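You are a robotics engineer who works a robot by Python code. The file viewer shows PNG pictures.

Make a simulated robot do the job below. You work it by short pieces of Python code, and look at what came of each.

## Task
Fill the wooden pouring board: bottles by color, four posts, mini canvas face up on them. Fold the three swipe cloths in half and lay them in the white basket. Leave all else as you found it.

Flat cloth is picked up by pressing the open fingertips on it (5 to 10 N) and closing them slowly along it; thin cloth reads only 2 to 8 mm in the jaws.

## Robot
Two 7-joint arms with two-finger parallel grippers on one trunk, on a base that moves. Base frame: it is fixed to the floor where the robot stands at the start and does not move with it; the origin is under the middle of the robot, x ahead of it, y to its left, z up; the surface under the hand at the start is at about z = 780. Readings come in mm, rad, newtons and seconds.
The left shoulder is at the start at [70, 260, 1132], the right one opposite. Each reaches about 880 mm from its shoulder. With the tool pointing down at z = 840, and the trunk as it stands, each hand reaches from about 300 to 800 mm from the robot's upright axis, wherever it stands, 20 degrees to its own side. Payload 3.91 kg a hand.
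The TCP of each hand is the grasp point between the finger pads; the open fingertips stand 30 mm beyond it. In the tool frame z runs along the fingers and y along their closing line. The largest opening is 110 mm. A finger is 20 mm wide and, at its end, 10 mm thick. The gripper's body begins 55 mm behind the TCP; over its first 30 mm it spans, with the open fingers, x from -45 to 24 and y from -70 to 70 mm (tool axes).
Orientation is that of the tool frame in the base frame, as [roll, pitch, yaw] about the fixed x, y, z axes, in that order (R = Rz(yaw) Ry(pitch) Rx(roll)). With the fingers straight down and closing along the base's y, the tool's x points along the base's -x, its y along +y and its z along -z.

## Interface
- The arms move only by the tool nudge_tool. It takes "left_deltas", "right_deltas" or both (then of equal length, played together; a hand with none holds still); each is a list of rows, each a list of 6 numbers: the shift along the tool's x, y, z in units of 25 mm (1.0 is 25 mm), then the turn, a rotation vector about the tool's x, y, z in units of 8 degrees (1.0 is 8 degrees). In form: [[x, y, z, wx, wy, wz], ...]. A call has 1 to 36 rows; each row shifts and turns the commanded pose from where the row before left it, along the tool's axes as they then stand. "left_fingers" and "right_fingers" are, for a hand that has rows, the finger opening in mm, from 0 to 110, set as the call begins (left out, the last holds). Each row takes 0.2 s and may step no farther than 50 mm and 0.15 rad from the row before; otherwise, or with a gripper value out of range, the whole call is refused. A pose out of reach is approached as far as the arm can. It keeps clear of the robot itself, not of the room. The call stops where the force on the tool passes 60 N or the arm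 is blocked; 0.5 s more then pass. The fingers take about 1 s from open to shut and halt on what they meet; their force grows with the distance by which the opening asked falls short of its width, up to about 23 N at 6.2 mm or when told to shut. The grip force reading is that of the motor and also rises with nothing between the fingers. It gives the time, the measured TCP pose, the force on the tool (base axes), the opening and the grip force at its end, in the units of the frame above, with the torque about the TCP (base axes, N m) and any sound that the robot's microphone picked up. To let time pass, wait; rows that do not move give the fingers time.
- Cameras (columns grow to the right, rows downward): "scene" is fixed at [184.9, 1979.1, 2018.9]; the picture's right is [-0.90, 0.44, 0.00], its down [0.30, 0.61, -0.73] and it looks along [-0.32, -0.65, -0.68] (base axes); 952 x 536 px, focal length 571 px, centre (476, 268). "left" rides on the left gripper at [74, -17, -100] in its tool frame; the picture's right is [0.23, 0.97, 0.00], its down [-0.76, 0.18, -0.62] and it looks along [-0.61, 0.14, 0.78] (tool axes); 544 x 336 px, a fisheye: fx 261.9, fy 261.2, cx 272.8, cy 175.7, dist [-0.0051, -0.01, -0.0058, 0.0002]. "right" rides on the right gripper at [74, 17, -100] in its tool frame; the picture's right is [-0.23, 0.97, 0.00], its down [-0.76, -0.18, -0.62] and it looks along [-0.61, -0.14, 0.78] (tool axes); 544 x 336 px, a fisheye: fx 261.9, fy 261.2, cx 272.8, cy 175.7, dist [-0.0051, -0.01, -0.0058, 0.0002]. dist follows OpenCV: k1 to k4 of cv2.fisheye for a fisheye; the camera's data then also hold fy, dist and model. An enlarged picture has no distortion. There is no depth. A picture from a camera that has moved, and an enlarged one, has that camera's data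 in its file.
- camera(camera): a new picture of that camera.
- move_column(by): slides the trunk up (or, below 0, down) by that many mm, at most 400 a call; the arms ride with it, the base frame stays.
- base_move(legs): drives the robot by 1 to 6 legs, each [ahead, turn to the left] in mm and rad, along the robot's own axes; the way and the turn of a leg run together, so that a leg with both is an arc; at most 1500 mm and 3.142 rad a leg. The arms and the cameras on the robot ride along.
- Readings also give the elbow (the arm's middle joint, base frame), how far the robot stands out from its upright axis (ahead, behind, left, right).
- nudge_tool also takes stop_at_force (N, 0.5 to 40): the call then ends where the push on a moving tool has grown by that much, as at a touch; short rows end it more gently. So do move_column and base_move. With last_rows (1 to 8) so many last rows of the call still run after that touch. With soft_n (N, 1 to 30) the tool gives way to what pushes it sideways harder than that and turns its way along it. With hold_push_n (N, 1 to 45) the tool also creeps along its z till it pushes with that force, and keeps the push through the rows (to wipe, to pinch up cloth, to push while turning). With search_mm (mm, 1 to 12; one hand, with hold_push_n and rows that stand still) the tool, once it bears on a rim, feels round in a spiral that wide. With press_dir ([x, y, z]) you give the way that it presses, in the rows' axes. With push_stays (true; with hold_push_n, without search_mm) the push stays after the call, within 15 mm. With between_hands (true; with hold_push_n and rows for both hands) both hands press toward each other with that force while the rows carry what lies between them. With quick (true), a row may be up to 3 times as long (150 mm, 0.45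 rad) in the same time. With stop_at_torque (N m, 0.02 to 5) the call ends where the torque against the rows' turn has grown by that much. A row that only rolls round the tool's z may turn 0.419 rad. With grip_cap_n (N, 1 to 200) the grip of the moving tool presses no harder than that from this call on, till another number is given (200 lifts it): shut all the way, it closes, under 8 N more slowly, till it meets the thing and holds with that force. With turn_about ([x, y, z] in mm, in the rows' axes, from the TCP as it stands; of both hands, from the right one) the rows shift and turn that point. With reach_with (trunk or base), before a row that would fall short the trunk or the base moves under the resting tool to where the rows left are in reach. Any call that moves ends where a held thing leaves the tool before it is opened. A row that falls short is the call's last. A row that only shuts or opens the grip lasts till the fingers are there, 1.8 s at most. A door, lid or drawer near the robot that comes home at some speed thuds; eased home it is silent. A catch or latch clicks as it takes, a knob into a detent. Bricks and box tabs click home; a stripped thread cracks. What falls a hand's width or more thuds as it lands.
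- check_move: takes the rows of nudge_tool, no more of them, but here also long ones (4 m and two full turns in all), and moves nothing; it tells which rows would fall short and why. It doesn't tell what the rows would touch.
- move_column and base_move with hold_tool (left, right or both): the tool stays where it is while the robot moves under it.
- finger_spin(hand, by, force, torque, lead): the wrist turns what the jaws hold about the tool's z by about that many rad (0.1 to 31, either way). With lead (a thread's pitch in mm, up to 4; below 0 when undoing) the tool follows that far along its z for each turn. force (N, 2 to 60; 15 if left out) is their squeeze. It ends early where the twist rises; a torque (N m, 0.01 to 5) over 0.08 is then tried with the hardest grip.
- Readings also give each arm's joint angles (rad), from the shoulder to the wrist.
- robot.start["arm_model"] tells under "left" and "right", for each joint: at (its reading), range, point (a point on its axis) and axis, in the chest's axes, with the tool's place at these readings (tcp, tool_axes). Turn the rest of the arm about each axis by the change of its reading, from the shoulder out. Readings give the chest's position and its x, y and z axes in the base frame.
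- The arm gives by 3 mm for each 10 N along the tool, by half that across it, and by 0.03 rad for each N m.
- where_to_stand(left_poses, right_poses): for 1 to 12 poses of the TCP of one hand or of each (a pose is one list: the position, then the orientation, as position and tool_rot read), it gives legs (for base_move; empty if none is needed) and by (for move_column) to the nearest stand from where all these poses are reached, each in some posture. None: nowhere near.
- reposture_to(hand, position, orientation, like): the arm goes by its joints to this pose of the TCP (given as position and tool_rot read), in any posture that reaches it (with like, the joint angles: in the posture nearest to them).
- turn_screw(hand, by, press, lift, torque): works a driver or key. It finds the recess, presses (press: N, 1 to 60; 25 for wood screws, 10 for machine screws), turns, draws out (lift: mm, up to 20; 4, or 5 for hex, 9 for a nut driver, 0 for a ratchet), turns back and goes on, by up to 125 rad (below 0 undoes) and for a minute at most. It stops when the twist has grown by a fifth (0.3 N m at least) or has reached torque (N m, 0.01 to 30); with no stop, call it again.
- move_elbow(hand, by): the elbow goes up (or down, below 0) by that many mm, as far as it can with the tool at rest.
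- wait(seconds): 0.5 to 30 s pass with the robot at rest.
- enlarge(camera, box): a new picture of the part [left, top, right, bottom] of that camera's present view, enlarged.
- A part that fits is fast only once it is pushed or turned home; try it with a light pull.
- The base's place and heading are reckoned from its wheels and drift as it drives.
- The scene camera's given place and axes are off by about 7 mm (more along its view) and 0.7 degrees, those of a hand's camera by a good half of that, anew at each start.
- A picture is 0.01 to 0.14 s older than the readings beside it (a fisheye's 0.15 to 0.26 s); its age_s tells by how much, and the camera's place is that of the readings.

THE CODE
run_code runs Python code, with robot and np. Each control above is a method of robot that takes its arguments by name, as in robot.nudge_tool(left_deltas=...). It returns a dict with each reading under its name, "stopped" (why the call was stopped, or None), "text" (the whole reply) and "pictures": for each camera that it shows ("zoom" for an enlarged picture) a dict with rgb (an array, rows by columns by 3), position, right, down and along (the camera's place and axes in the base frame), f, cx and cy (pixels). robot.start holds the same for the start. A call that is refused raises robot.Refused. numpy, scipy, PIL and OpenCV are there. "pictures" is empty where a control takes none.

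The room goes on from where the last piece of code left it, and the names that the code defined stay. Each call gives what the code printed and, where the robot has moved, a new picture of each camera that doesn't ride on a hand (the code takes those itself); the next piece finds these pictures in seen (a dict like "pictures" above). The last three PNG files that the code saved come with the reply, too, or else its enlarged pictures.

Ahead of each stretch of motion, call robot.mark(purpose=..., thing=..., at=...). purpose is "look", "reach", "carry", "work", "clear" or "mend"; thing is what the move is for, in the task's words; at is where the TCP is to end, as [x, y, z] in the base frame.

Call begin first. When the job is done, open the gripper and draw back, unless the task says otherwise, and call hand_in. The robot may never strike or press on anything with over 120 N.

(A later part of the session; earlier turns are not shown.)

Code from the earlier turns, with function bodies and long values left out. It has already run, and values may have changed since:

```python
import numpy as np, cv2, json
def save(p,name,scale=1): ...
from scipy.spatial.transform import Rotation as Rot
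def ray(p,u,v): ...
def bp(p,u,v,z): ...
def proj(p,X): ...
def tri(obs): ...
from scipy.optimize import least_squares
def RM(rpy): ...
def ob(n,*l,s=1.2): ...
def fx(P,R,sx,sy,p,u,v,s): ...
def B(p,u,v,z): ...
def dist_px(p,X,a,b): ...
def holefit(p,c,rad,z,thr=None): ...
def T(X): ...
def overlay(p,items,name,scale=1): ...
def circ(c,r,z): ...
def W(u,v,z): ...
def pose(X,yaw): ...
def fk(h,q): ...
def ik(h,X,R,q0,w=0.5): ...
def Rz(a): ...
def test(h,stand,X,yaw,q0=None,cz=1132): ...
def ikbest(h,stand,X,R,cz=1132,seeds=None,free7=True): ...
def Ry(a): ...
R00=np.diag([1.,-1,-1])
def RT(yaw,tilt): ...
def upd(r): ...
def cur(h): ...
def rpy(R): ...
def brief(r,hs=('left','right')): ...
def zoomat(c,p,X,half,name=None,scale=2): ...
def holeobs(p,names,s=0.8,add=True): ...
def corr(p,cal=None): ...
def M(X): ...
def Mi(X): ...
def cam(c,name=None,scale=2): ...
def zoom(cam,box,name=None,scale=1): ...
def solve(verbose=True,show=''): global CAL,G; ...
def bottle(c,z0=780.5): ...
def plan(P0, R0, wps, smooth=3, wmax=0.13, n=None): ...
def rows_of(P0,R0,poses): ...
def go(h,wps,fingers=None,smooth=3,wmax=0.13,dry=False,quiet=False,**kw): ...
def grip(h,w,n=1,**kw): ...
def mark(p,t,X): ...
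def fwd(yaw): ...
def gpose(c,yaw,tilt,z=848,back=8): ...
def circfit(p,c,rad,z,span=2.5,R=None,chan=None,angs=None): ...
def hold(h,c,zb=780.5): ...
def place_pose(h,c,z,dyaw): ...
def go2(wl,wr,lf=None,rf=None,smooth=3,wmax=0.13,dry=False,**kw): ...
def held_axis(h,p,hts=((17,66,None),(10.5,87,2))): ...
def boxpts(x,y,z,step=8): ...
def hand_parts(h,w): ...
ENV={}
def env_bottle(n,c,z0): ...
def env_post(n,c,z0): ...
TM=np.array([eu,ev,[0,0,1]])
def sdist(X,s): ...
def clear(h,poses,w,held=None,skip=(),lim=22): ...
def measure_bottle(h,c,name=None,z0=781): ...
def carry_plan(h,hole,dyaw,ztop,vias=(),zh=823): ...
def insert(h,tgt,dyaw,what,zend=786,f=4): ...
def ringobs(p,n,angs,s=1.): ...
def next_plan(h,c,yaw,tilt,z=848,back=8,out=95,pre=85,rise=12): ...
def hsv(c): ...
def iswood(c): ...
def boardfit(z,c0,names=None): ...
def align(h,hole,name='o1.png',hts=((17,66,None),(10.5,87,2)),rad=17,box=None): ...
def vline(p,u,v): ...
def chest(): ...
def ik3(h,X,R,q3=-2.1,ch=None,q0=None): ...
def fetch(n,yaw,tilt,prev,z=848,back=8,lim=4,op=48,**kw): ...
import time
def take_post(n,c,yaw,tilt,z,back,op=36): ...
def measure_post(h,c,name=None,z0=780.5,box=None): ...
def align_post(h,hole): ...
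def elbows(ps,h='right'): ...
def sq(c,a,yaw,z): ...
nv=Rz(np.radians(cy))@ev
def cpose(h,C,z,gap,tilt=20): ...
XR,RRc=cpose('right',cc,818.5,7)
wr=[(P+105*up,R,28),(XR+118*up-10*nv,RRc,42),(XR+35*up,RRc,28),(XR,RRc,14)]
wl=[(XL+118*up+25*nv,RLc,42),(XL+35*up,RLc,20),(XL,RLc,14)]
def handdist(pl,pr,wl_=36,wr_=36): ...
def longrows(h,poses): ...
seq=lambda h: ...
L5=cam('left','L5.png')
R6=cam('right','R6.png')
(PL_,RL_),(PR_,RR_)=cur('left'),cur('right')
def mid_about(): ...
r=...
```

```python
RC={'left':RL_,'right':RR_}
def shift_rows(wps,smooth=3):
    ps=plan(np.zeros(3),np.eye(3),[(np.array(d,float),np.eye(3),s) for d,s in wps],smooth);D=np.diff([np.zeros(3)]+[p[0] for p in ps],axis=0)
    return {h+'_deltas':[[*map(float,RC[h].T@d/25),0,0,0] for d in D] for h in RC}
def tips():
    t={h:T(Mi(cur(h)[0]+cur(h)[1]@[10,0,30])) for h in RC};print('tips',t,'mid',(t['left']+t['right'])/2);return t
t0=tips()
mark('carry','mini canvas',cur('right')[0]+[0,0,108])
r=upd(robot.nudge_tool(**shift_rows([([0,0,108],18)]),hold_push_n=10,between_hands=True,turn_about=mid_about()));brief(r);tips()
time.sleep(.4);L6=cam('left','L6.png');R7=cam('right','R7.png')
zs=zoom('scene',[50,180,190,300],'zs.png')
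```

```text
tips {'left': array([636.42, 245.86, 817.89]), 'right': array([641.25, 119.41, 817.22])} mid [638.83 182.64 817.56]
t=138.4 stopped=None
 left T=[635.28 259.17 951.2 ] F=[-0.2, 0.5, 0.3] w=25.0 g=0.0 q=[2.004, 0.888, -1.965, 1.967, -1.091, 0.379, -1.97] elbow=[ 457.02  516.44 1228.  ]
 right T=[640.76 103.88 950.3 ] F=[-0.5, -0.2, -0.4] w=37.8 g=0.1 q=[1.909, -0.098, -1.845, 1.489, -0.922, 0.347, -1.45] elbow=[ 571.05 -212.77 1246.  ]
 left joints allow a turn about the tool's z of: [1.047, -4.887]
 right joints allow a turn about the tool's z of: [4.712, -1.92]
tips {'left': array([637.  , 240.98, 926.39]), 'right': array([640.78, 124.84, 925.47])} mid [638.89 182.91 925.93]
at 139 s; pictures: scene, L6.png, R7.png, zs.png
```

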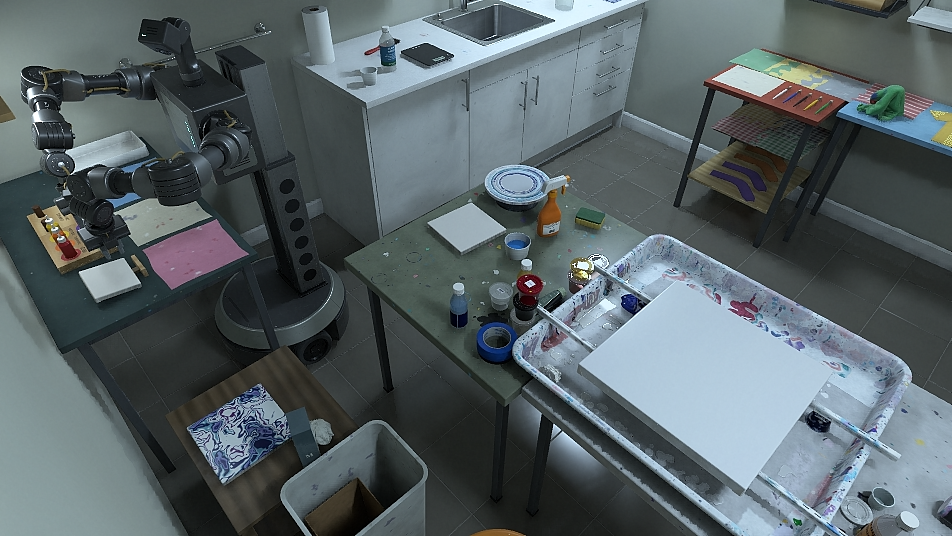

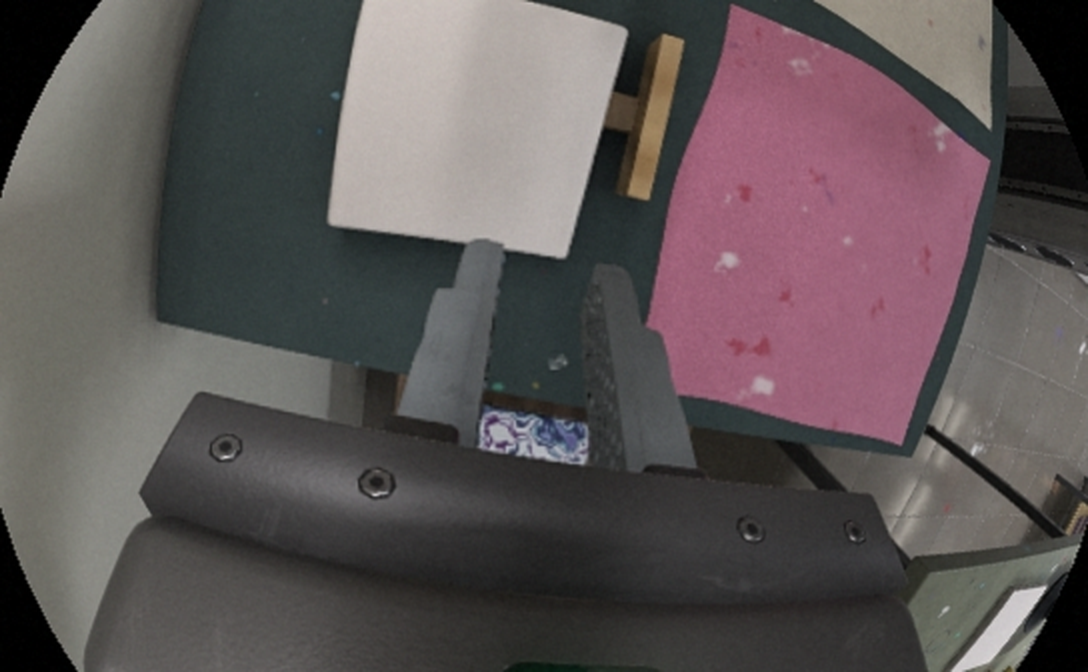

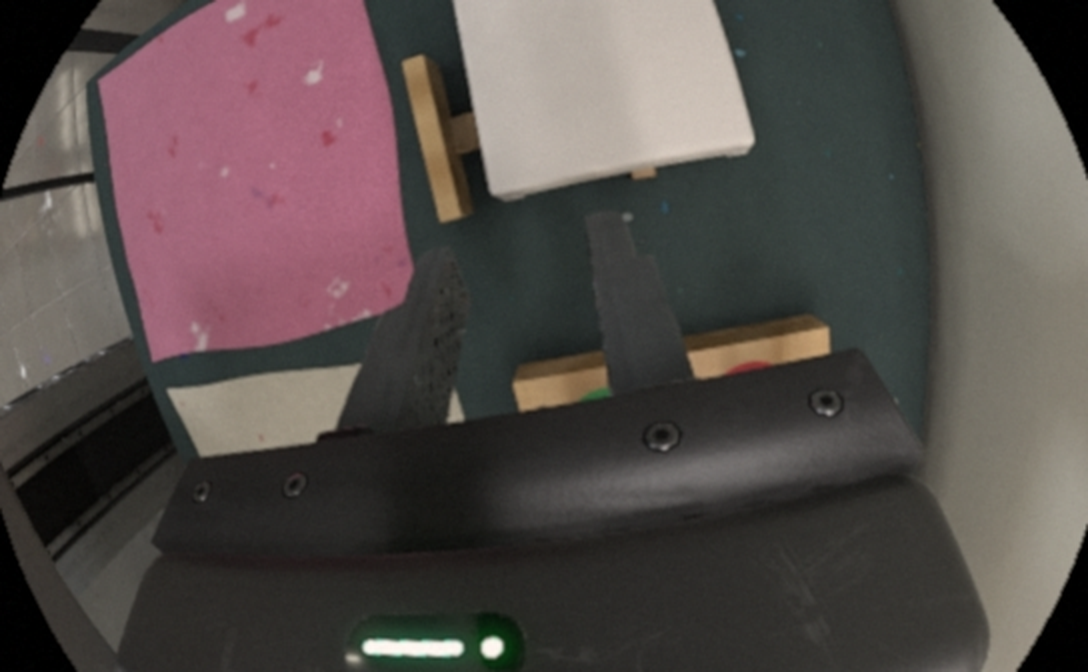

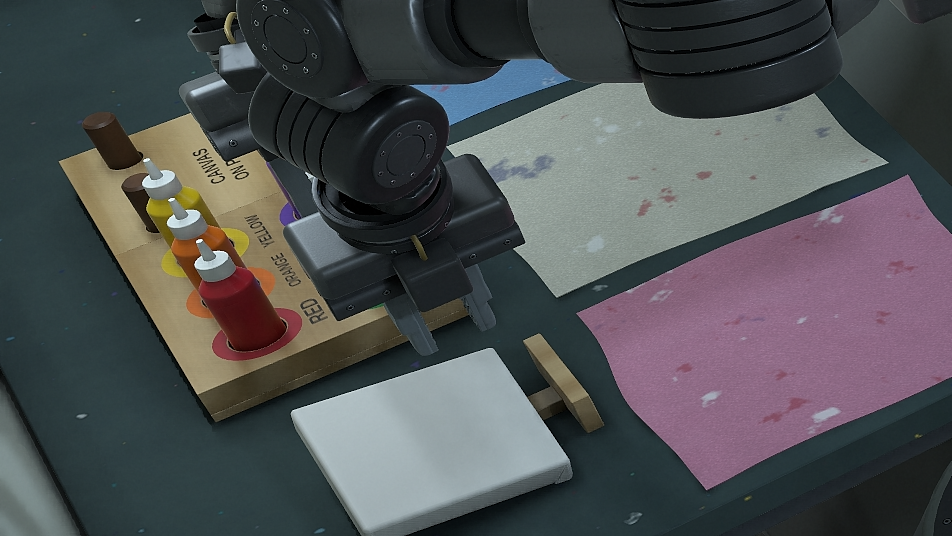

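```python
print(r['text'])
zs=zoom('scene',[65,240,165,310],'zs.png')
zk=zoom('left',[140,0,370,150],'zk.png',2)
zk2=zoom('right',[180,0,410,150],'zk2.png',2)
```

```text
clock: 138.4
left_position: [544.0, 418.1, 951.2]
left_tool_rot: [-3.14, -0.347, -1.272]
left_force: [-0.2, 0.5, 0.3]
left_wrist_torque: [-0.06, -0.02, -0.01]
left_gripper_width: 25.0
left_gripper_force: 0.0
left_joint angles: [2.004, 0.888, -1.965, 1.967, -1.091, 0.379, -1.97]
left_elbow: [304.0, 619.0, 1228.0]
right_position: [590.4, 269.8, 950.3]
right_tool_rot: [-3.136, -0.346, 1.868]
right_force: [-0.5, -0.2, -0.4]
right_wrist_torque: [0.04, -0.06, -0.04]
right_gripper_width: 37.8
right_gripper_force: 0.1
right_joint angles: [1.909, -0.098, -1.845, 1.489, -0.922, 0.347, -1.45]
right_elbow: [607.0, -54.0, 1246.0]
left joints allow a turn about the tool's z of: [1.047, -4.887]
right joints allow a turn about the tool's z of: [4.712, -1.92]
trunk travel left (down, up): [-640.0, 300.0]
robot x, y, heading: [146.7, 16.9, 0.269]
stands out: [550.0, 280.0, 610.0, 320.0]
chest position: [146.2, 19.6, 1129.6]
chest axes: [[0.9639, 0.2661, -0.0002], [-0.2661, 0.9639, -0.0001], [0.0002, 0.0002, 1.0]]
at 139 s; pictures: zs.png, zk.png, zk2.png
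```

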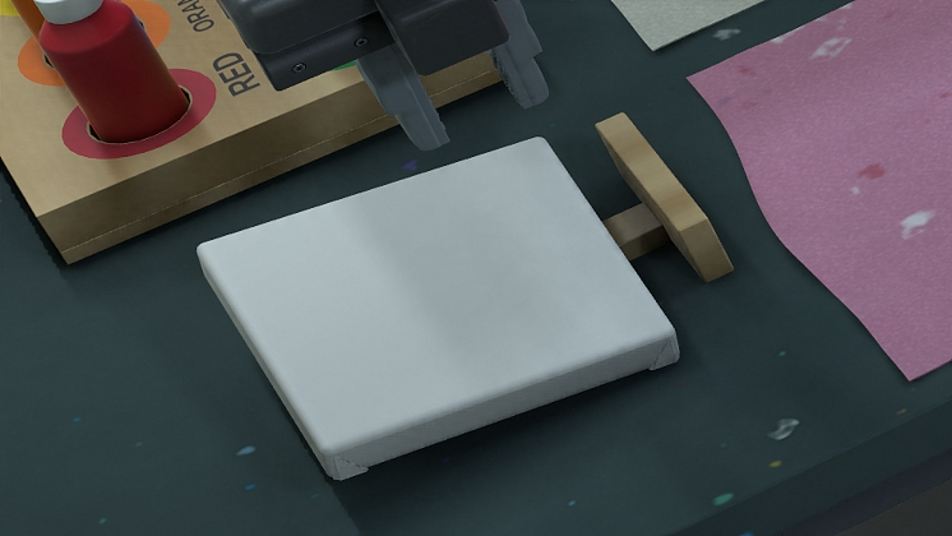

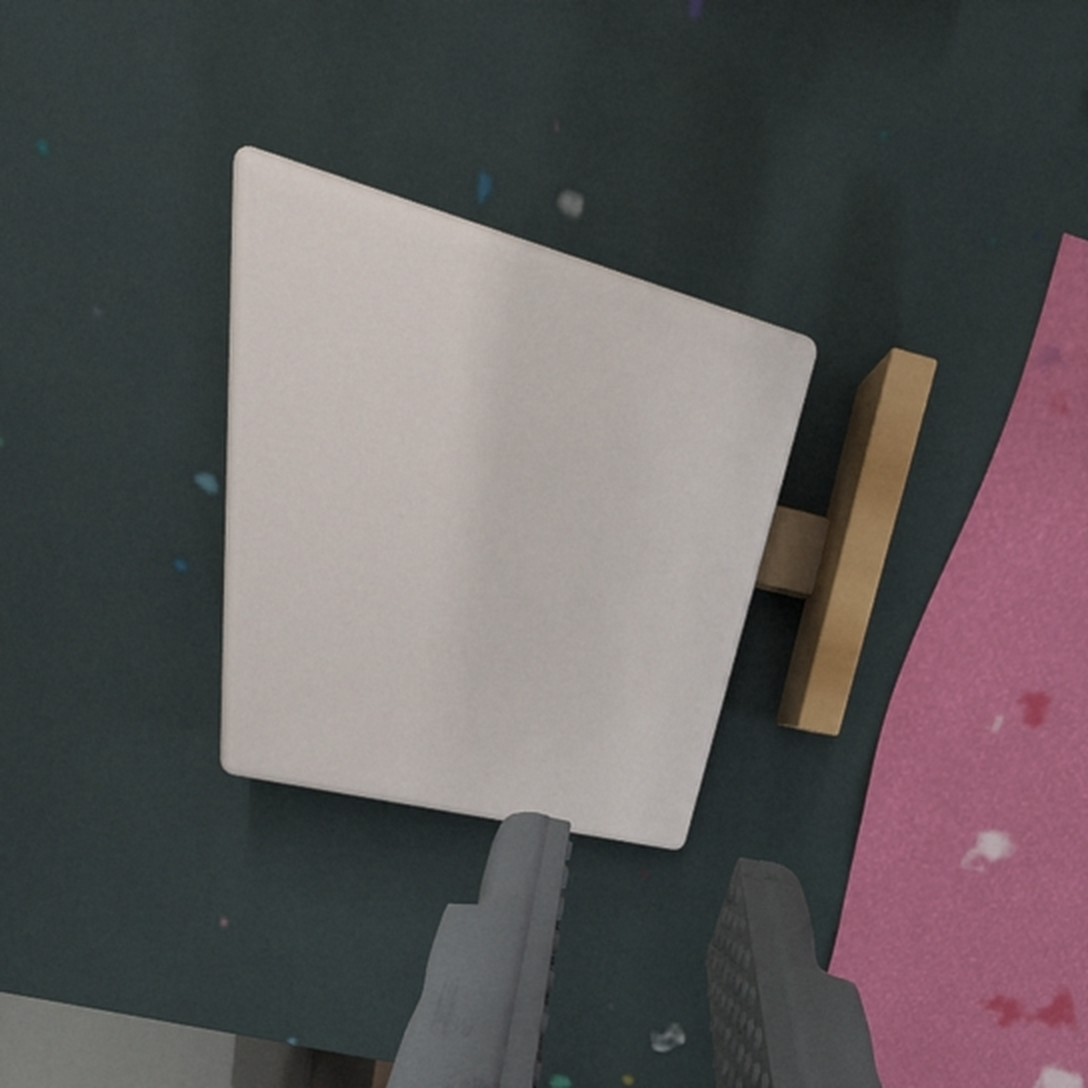

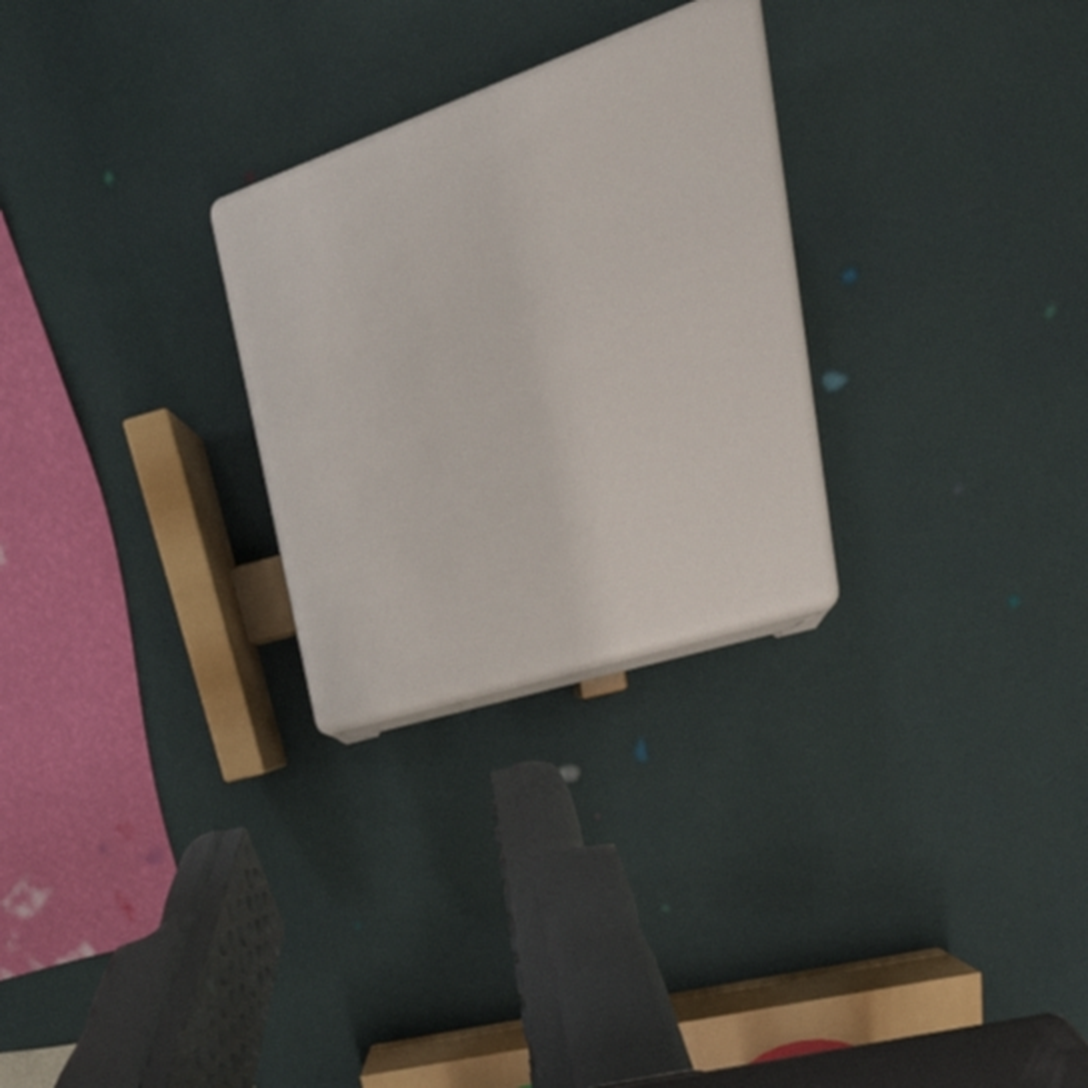

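```python
cobs=[((1,-1),zk,233/2,141/2),((-1,-1),zk,820/2,340/2),((-1,1),zk,683/2,852/2),((1,1),zk,220/2,773/2),
      ((-1,1),zk2,209/2,203/2),((-1,-1),zk2,316/2,731/2),((1,-1),zk2,840/2,594/2),
      ((1,-1),zs,194,246),((-1,-1),zs,542,135)]
def cf(x):
    Rm=Rot.from_euler('xyz',x[3:],degrees=True).as_matrix();r=[]
    for (a,b),p,u,v in cobs:
        X=TM.T@(x[:3]+Rm@[a*63.2,b*63.2,-1.5]);q=corr(p);r+=list((proj(q,X)[0]-[u,v])*((X-q['position'])@q['along'])/p['f'])
    return r
s=least_squares(cf,[680,200,822,0,-12,3]);print(s.x,np.round(s.fun,1));CV=s.x
Rcv=Rot.from_euler('xyz',CV[3:],degrees=True).as_matrix()
for a,b in ((1,1),(1,-1),(-1,-1),(-1,1),(0,1),(0,-1)): print(a,b,'top',CV[:3]+Rcv@[a*63.5,b*63.5,0],'under',CV[:3]+Rcv@[a*63.5,b*63.5,-16])
print('near bar',[T(B(zk,u/2,v/2,811))[:2] for u,v in ((893,349),(937,360),(838,737),(803,732))],[T(B(zk2,u/2,v/2,811))[:2] for u,v in ((123,422),(165,408),(226,782),(268,771))])
print('far bar end',[T(B(zk2,u/2,v/2,z))[:2] for u,v in ((582,699),(627,688)) for z in (811,781)])
def cbox(z): return np.array([TM.T@(CV[:3]+Rcv@[a*63.5,b*63.5,z]) for a,b in ((1,1),(1,-1),(-1,-1),(-1,1),(1,1))])
overlay(zs,[cbox(0),cbox(-16)],'o1.png',2);overlay(zk2,[cbox(0),cbox(-16)],'o2.png',2)
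```

```text
[676.47 199.92 820.43 -11.53  -8.54   2.78] [-0.8  0.2  0.6  0.6 -0.2  1.  -0.6  0.9  0.1  1.1 -0.8  0.4 -1.   1.1 -0.8  0.4 -0.7  0.1]
1 1 top [738.06 265.21 817.31] under [740.54 262.13 801.81]
1 -1 top [740.33 140.73 842.42] under [742.81 137.65 826.92]
-1 -1 top [614.88 134.64 823.55] under [617.37 131.56 808.05]
-1 1 top [612.61 259.11 798.45] under [615.09 256.03 782.94]
0 1 top [675.33 262.16 807.88] under [677.82 259.08 792.38]
0 -1 top [677.61 137.69 832.99] under [680.09 134.61 817.48]
near bar [array([596.73, 127.42]), array([585.53, 126.7 ]), array([582.17, 216.  ]), array([591.87, 217.08])] [array([582.96, 215.45]), array([594.25, 216.12]), array([586.15, 126.21]), array([598.56, 126.94])]
far bar end [array([685.47, 129.49]), array([687.94, 128.66]), array([697.25, 130.01]), array([701.07, 129.23])]
at 139 s; pictures: o1.png, o2.png
```

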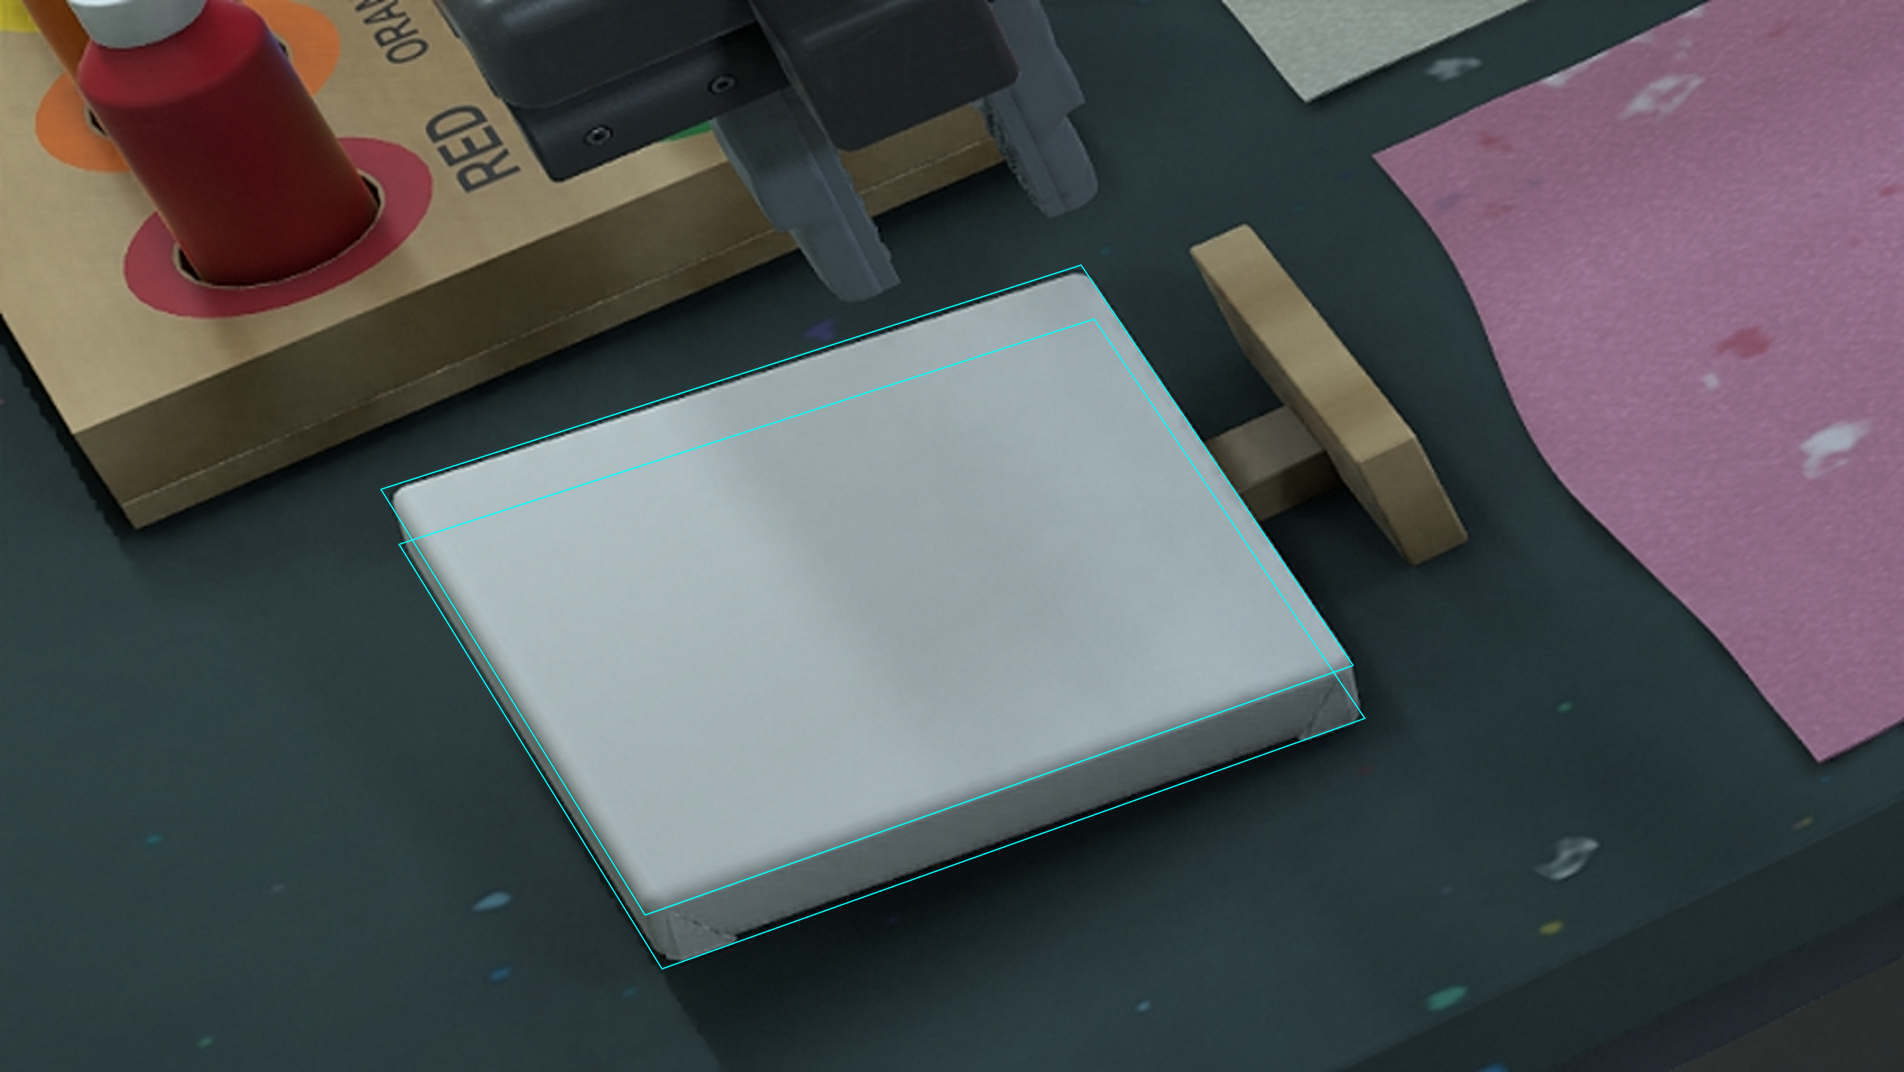

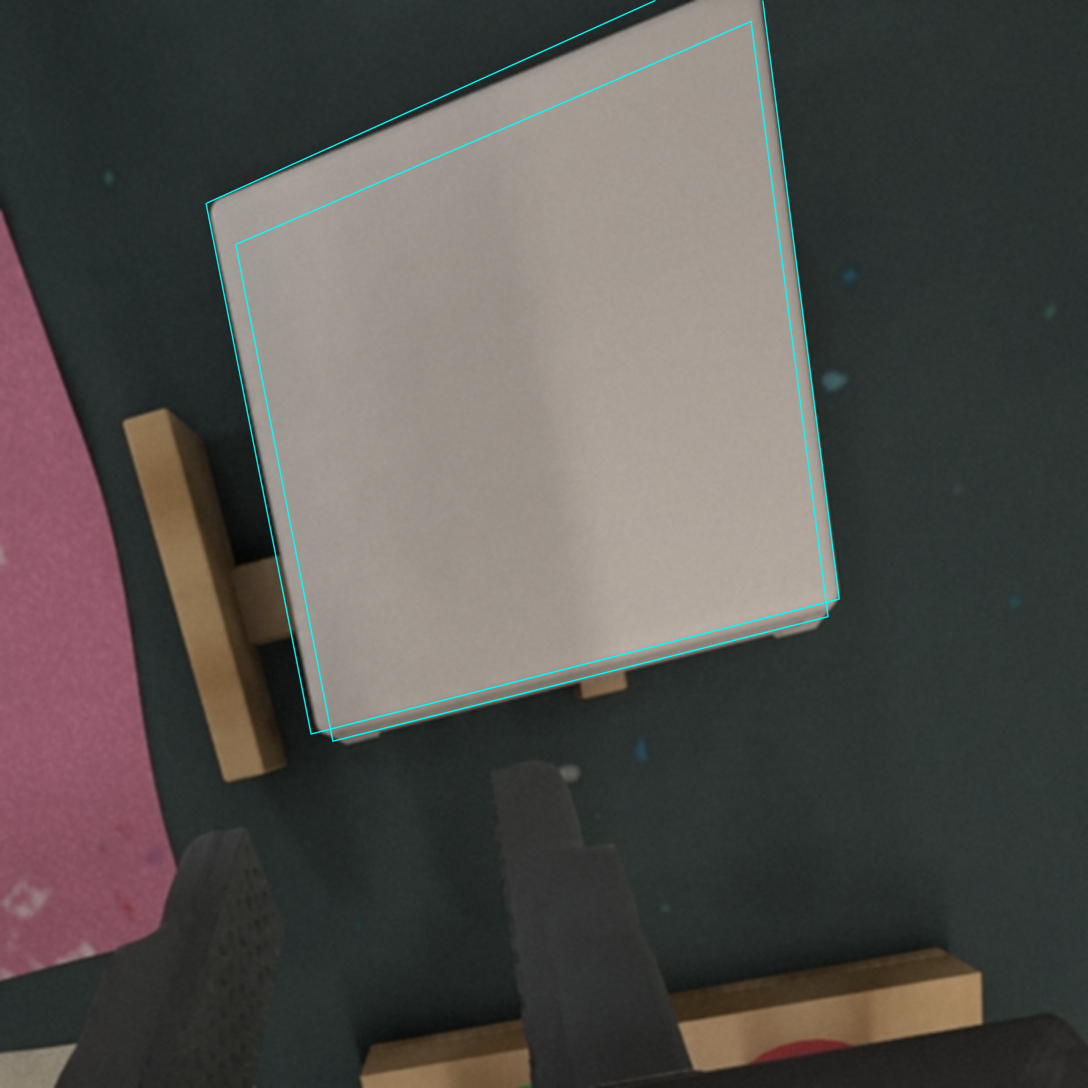

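```python
CMD={h:cur(h) for h in ('left','right')}
def chand(h,O,Rc,zc,gap,tilt=20,du=0):
    s=1 if h=='left' else -1;Rw=TM.T@Rc;R=Rw@Rz(-s*np.pi/2)@Ry(-np.radians(tilt))@R00
    y=63.5+gap+(zc*np.tan(np.radians(tilt)) if zc<0 else 0)
    return M(TM.T@O+Rw@[du,s*y,zc])-R@[10,0,30],R
def run2(pl,pr,lf=None,rf=None,dry=False,**kw):
    a=dict(left_deltas=rows_of(*CMD['left'],pl),right_deltas=rows_of(*CMD['right'],pr))
    if dry: print(len(pl),robot.check_move(**a)['text']);return
    if lf is not None:a['left_fingers']=lf
    if rf is not None:a['right_fingers']=rf
    r=upd(robot.nudge_tool(**a,**kw));brief(r)
    for h,p in (('left',pl),('right',pr)):
        CMD[h]=p[-1];P,R=cur(h);print(' err',h,T(P-p[-1][0]),np.degrees(Rot.from_matrix(R@p[-1][1].T).as_rotvec()),'F',T(np.array(r[h+'_force'])))
    return r
def plan2(wl,wr,smooth=3,wmax=.13):
    n=max(len(plan(*CMD['left'],wl,smooth,wmax)),len(plan(*CMD['right'],wr,smooth,wmax)))
    return plan(*CMD['left'],wl,smooth,wmax,n),plan(*CMD['right'],wr,smooth,wmax,n)
O0=CV[:3]+Rcv@[0,0,-16]
ENV.pop('canvas');ENV['rack']=[('b',584,598,126,218,781,811),('b',684,698,128,220,781,811),('b',590,690,160,184,781,795)]
wl=[(*chand('left',O0,Rcv,50,14),25),(*chand('left',O0,Rcv,7,6),13)]
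wr=[(*chand('right',O0,Rcv,50,14),25),(*chand('right',O0,Rcv,7,6),13)]
pl,pr=plan2(wl,wr);run2(pl,pr,dry=True);clear('left',pl,25);clear('right',pr+[chand('right',O0,Rcv,7,0)],44);handdist(pl,pr)
```

```text
10 every row is in reach
 clear left {('finger', 'table'): (3.3, 9)}
 clear right {('finger', 'rack'): (15.5, 10)}
 hands apart [30, 34, 40, 48, 56, 61, 61, 56, 54, 52]
at 139 s; pictures: scene
```

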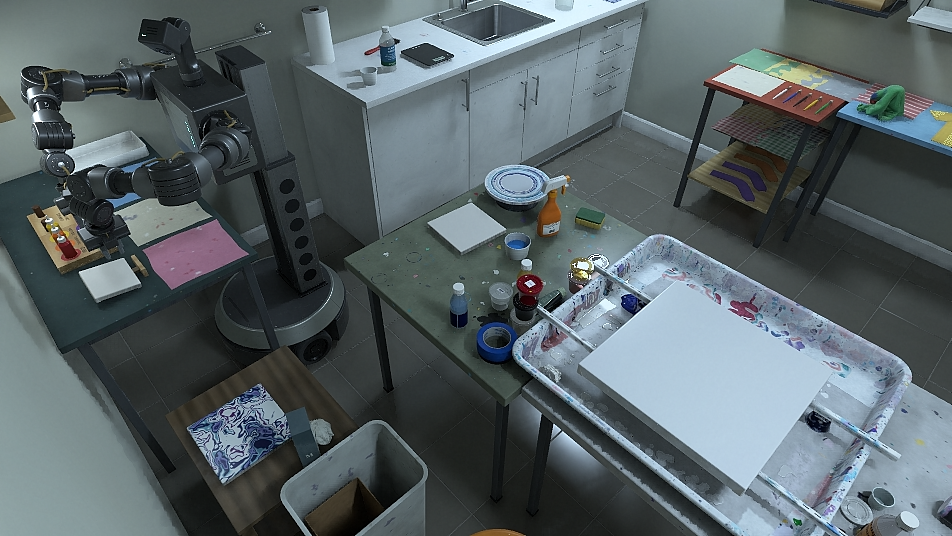

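```python
wl=[(*chand('left',O0,Rcv,50,14),25),(*chand('left',O0,Rcv,7.5,5.5),12)]
wr=[(*chand('right',O0,Rcv,50,14),25),(*chand('right',O0,Rcv,7.5,5.5),12)]
pl,pr=plan2(wl,wr);mark('mend','mini canvas',pr[-1][0]);run2(pl,pr);time.sleep(.4)
zk=zoom('left',[130,20,420,230]);zk2=zoom('right',[120,10,410,220]);zs=zoom('scene',[65,235,165,305])
overlay(zk,[cbox(-2)],'o1.png',2);overlay(zk2,[cbox(-2)],'o2.png',2);save(zs,'zs.png')
```

```text
t=141.0 stopped=None
 left T=[670.42 288.2  818.4 ] F=[-0.2, 0.0, 0.4] w=25.0 g=0.1 q=[1.655, 0.997, -2.026, 1.787, -0.688, 0.243, -2.313] elbow=[ 444.53  542.68 1136.  ]
 right T=[674.58 114.5  853.5 ] F=[0.1, 0.1, -0.4] w=37.8 g=0.1 q=[1.808, -0.311, -2.058, 1.271, -0.937, 0.222, -1.536] elbow=[ 561.61 -137.59 1199.  ]
 left joints allow a turn about the tool's z of: [0.698, -5.411]
 right joints allow a turn about the tool's z of: [4.887, -1.222]
 err left [-0.81 -0.44 -0.27] [-0.07  0.43 -0.19] F [-0.19  0.05  0.4 ]
 err right [-0.18 -0.36 -0.22] [ 0.15 -0.12 -0.05] F [ 0.12  0.07 -0.4 ]
at 141 s; pictures: scene, o1.png, o2.png, zs.png
```

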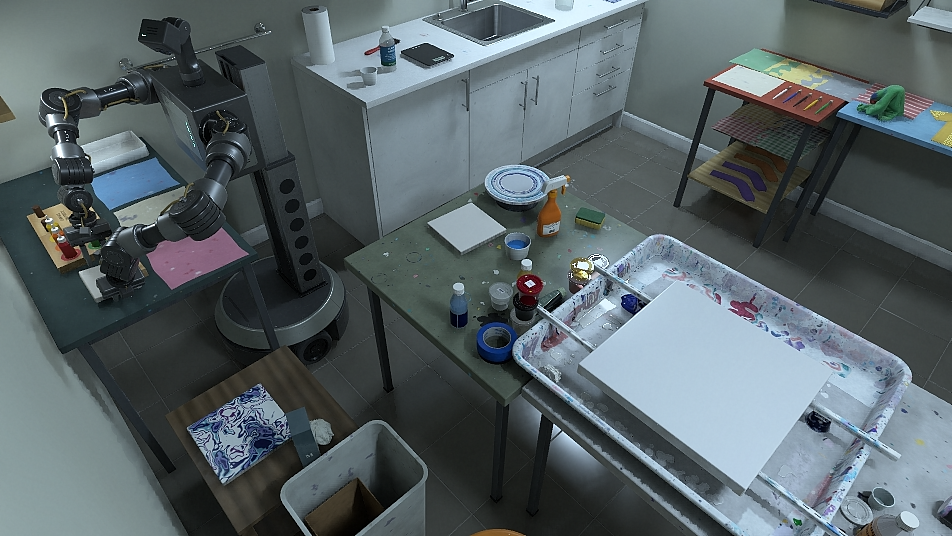

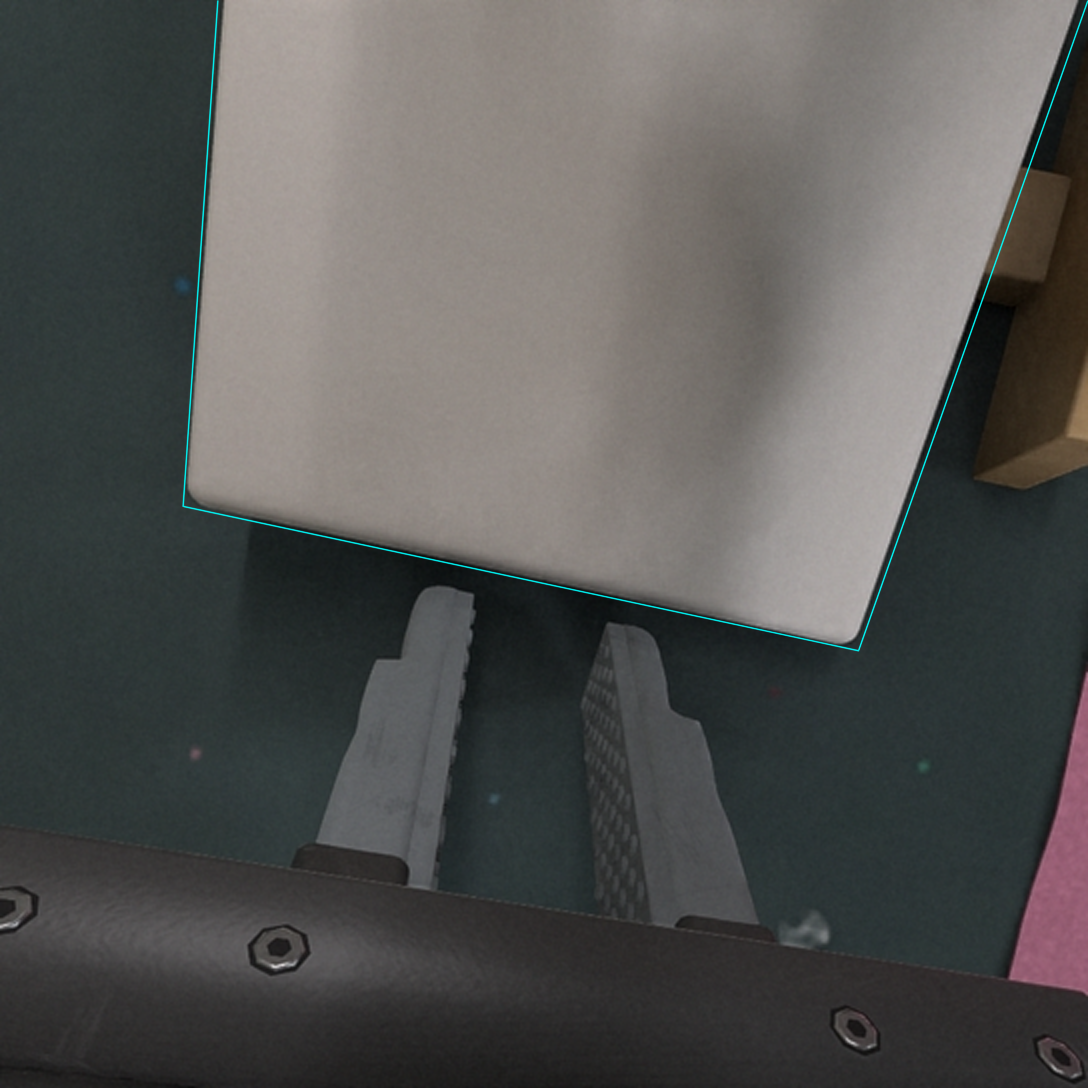

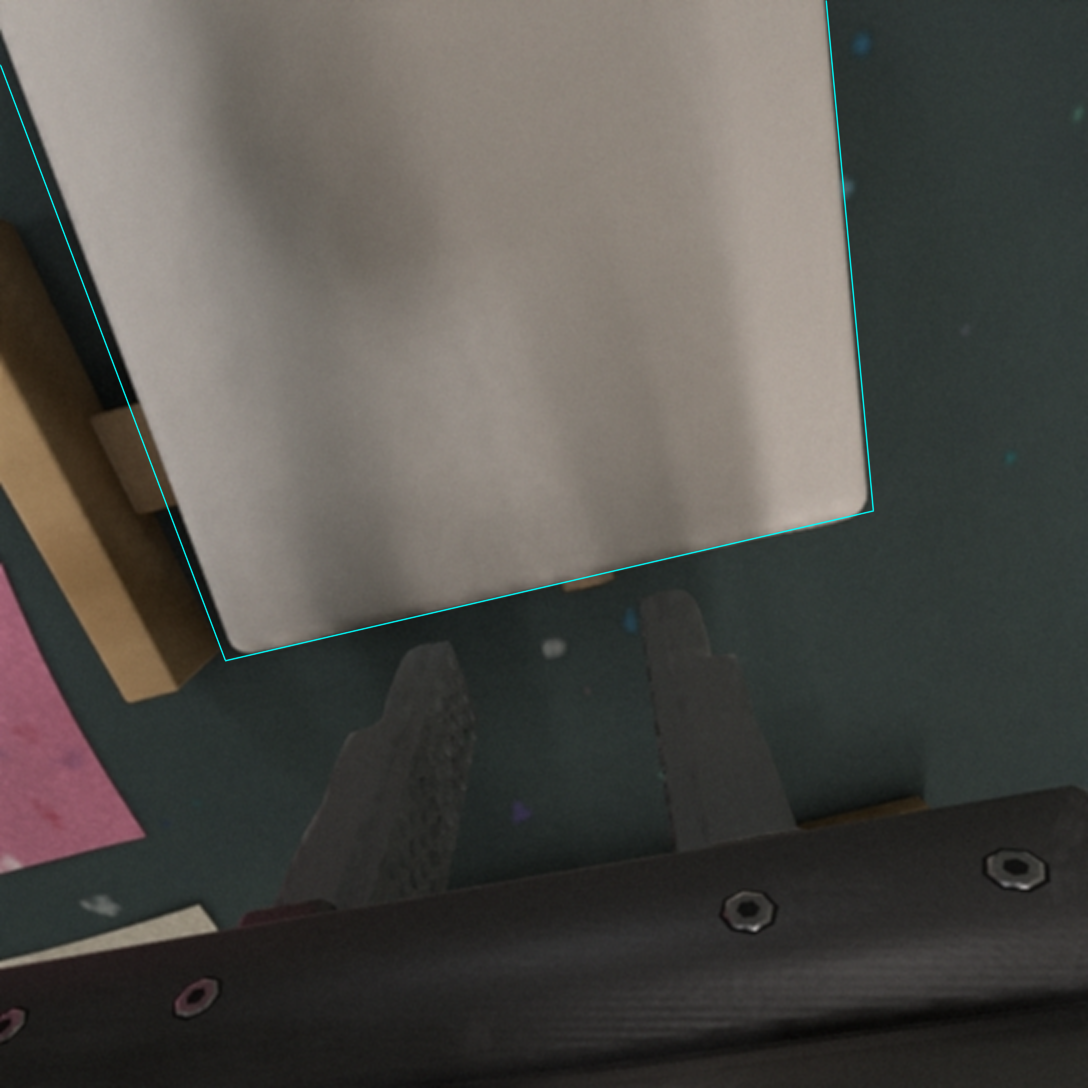

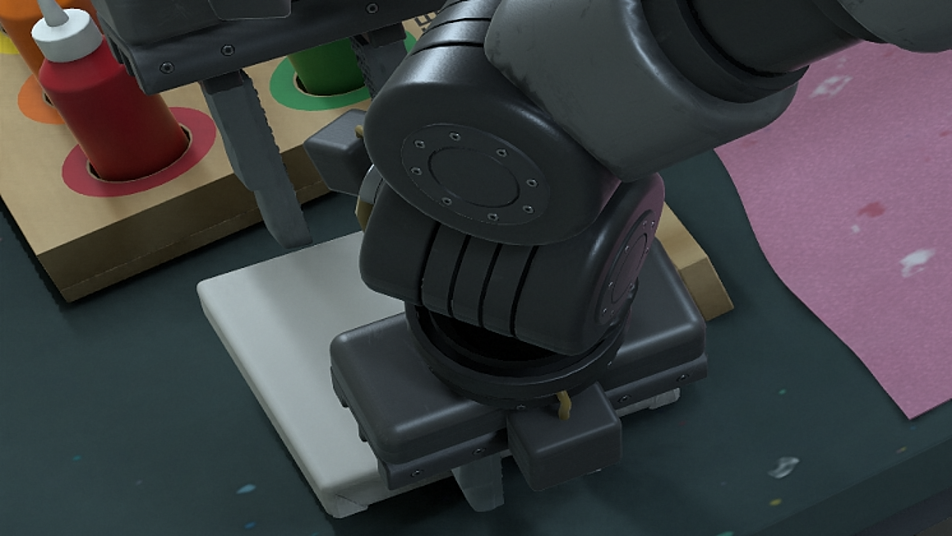

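```python
ZC={'left':6.8,'right':6.0}
pl,pr=plan2([(*chand('left',O0,Rcv,ZC['left'],-3.8),3)],[(*chand('right',O0,Rcv,ZC['right'],-3.8),3)],smooth=2)
mark('mend','mini canvas',pr[-1][0]);r=run2(pl,pr);tips();print(r['left_wrist_torque'],r['right_wrist_torque']);time.sleep(.4)
zk=zoom('left',[130,20,420,230]);zk2=zoom('right',[120,10,410,220])
overlay(zk,[cbox(-3.5)],'o1.png',1);overlay(zk2,[cbox(-3.5)],'o2.png',1)
```

```text
t=142.3 stopped=None
 left T=[670.53 282.57 818.5 ] F=[-2.4, 7.5, -1.2] w=25.0 g=0.0 q=[1.653, 0.99, -2.021, 1.801, -0.688, 0.216, -2.297] elbow=[ 446.19  541.19 1135.  ]
 right T=[675.44 120.28 850.9 ] F=[2.0, -7.5, 1.3] w=37.8 g=0.0 q=[1.801, -0.335, -2.065, 1.234, -0.944, 0.236, -1.543] elbow=[ 558.65 -129.51 1195.  ]
 left joints allow a turn about the tool's z of: [0.698, -5.411]
 right joints allow a turn about the tool's z of: [4.887, -1.047]
 err left [-1.    3.17 -1.33] [0.29 0.16 0.13] F [-0.33  7.87 -1.2 ]
 err right [ 0.64 -3.41  0.47] [-0.28 -0.27 -0.1 ] F [-0.06 -7.76  1.3 ]
tips {'left': array([675.87, 259.96, 798.24]), 'right': array([679.83, 135.9 , 822.94])} mid [677.85 197.93 810.59]
[0.14, 0.04, 0.0] [-0.18, -0.09, 0.0]
at 142 s; pictures: scene, o1.png, o2.png
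```

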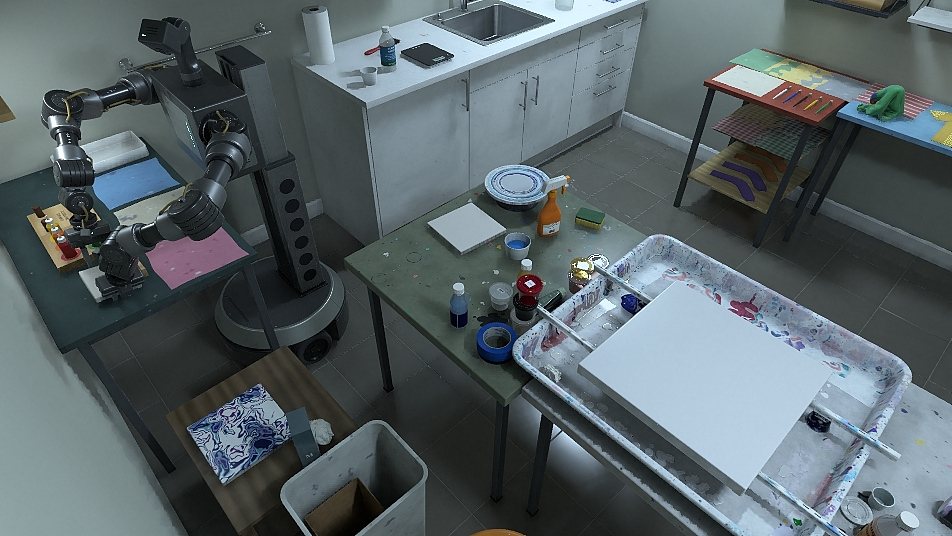

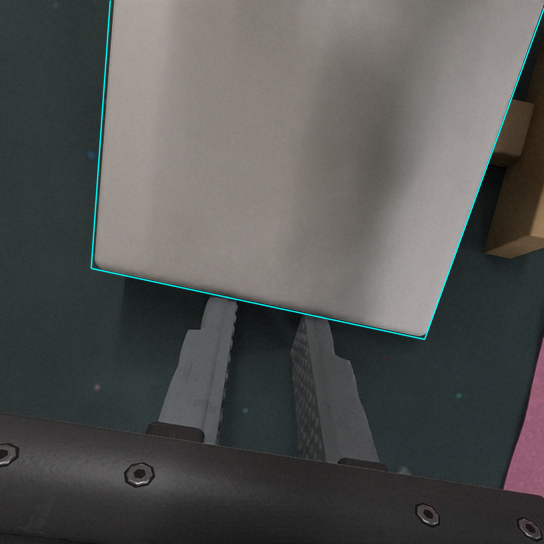

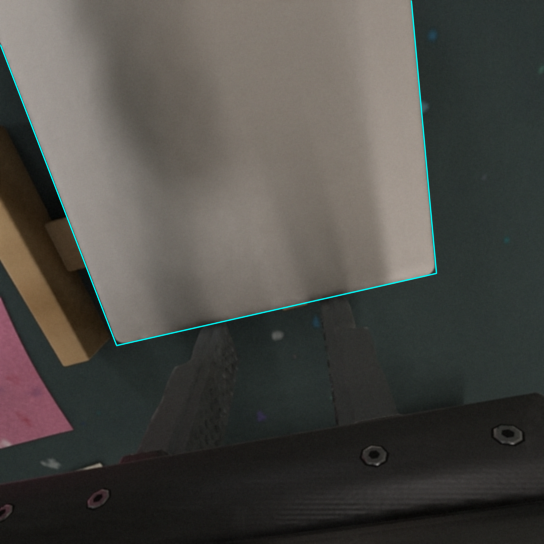

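```python
def cplan(O_a,R_a,wps,zc,gap,smooth=3,wmax=.06):
    ps=plan(O_a,R_a,wps,smooth,wmax)
    g=gap if np.ndim(gap) else [gap]*len(ps)
    return [[chand(h,O,Rc,zc[h],g[min(i,len(g)-1)]) for i,(O,Rc) in enumerate(ps)] for h in ('left','right')],ps
Rl=Rz(np.radians(1.8))
Ob=np.array([640.,176,816.5])
(pl,pr),ps=cplan(O0,Rcv,[(np.array([677,193,823.]),Rl,10),(Ob+[0,0,3],Rl,14),(Ob,Rl,6)],ZC,-6.0)
pl=[chand('left',O0,Rcv,ZC['left'],-6.)]+pl;pr=[chand('right',O0,Rcv,ZC['right'],-6.)]+pr
for O,Rc in ps: print(O,[round(float((O+Rc@[a*63.5,b*63.5,0])[2]),1) for a,b in ((1,1),(1,-1),(-1,-1),(-1,1))])
run2(pl,pr,dry=True)
mark('mend','mini canvas',pr[-1][0]);r=run2(pl,pr);tips()
time.sleep(.3)
zk=zoom('left',[130,20,420,230]);zk2=zoom('right',[120,10,410,220]);zs=zoom('scene',[65,235,165,305])
def cb(O,Rc,z): return np.array([TM.T@(O+Rc@[a*63.5,b*63.5,z]) for a,b in ((1,1),(1,-1),(-1,-1),(-1,1),(1,1))])
overlay(zk,[cb(Ob,Rl,12.5)],'o1.png',1);overlay(zk2,[cb(Ob,Rl,12.5)],'o2.png',1);overlay(zs,[cb(Ob,Rl,0),cb(Ob,Rl,16)],'o3.png',1)
```

```text
[678.8  196.55 806.3 ] [803.4, 826.6, 809.2, 786.0]
[678.51 195.97 809.04] [806.6, 826.1, 811.5, 792.0]
[678.06 195.09 813.16] [811.5, 825.2, 814.9, 801.1]
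[677.62 194.22 817.27] [816.3, 824.3, 818.3, 810.2]
[674.83 192.4  820.32] [819.9, 823.3, 820.7, 817.3]
[668.19 189.04 821.62] [821.5, 822.3, 821.7, 821.0]
[657.69 184.13 821.17] [821.2, 821.2, 821.2, 821.2]
[647.79 179.58 819.24] [819.2, 819.2, 819.2, 819.2]
[641.89 176.87 817.68] [817.7, 817.7, 817.7, 817.7]
[640.  176.  816.5] [816.5, 816.5, 816.5, 816.5]
11 every row is in reach
t=144.9 stopped=None
 left T=[635.77 256.44 847.5 ] F=[-4.5, 13.8, 0.3] w=25.0 g=0.0 q=[1.78, 0.862, -2.018, 1.927, -0.96, 0.187, -2.039] elbow=[ 480.17  510.08 1173.  ]
 right T=[643.44  91.73 846.4 ] F=[3.7, -13.5, -0.2] w=37.8 g=0.1 q=[1.737, -0.106, -1.965, 1.478, -0.838, 0.187, -1.515] elbow=[ 586.14 -210.69 1180.  ]
 left joints allow a turn about the tool's z of: [1.047, -5.061]
 right joints allow a turn about the tool's z of: [4.712, -1.92]
 err left [-0.76  4.73 -0.57] [0.96 0.39 0.11] F [-0.69 14.5   0.3 ]
 err right [ 1.76 -5.75 -0.87] [-0.83 -0.63 -0.08] F [ -0.01 -14.    -0.2 ]
tips {'left': array([637.44, 238.65, 822.38]), 'right': array([643.74, 112.35, 821.3 ])} mid [640.59 175.5  821.84]
at 145 s; pictures: scene, o1.png, o2.png, o3.png
```

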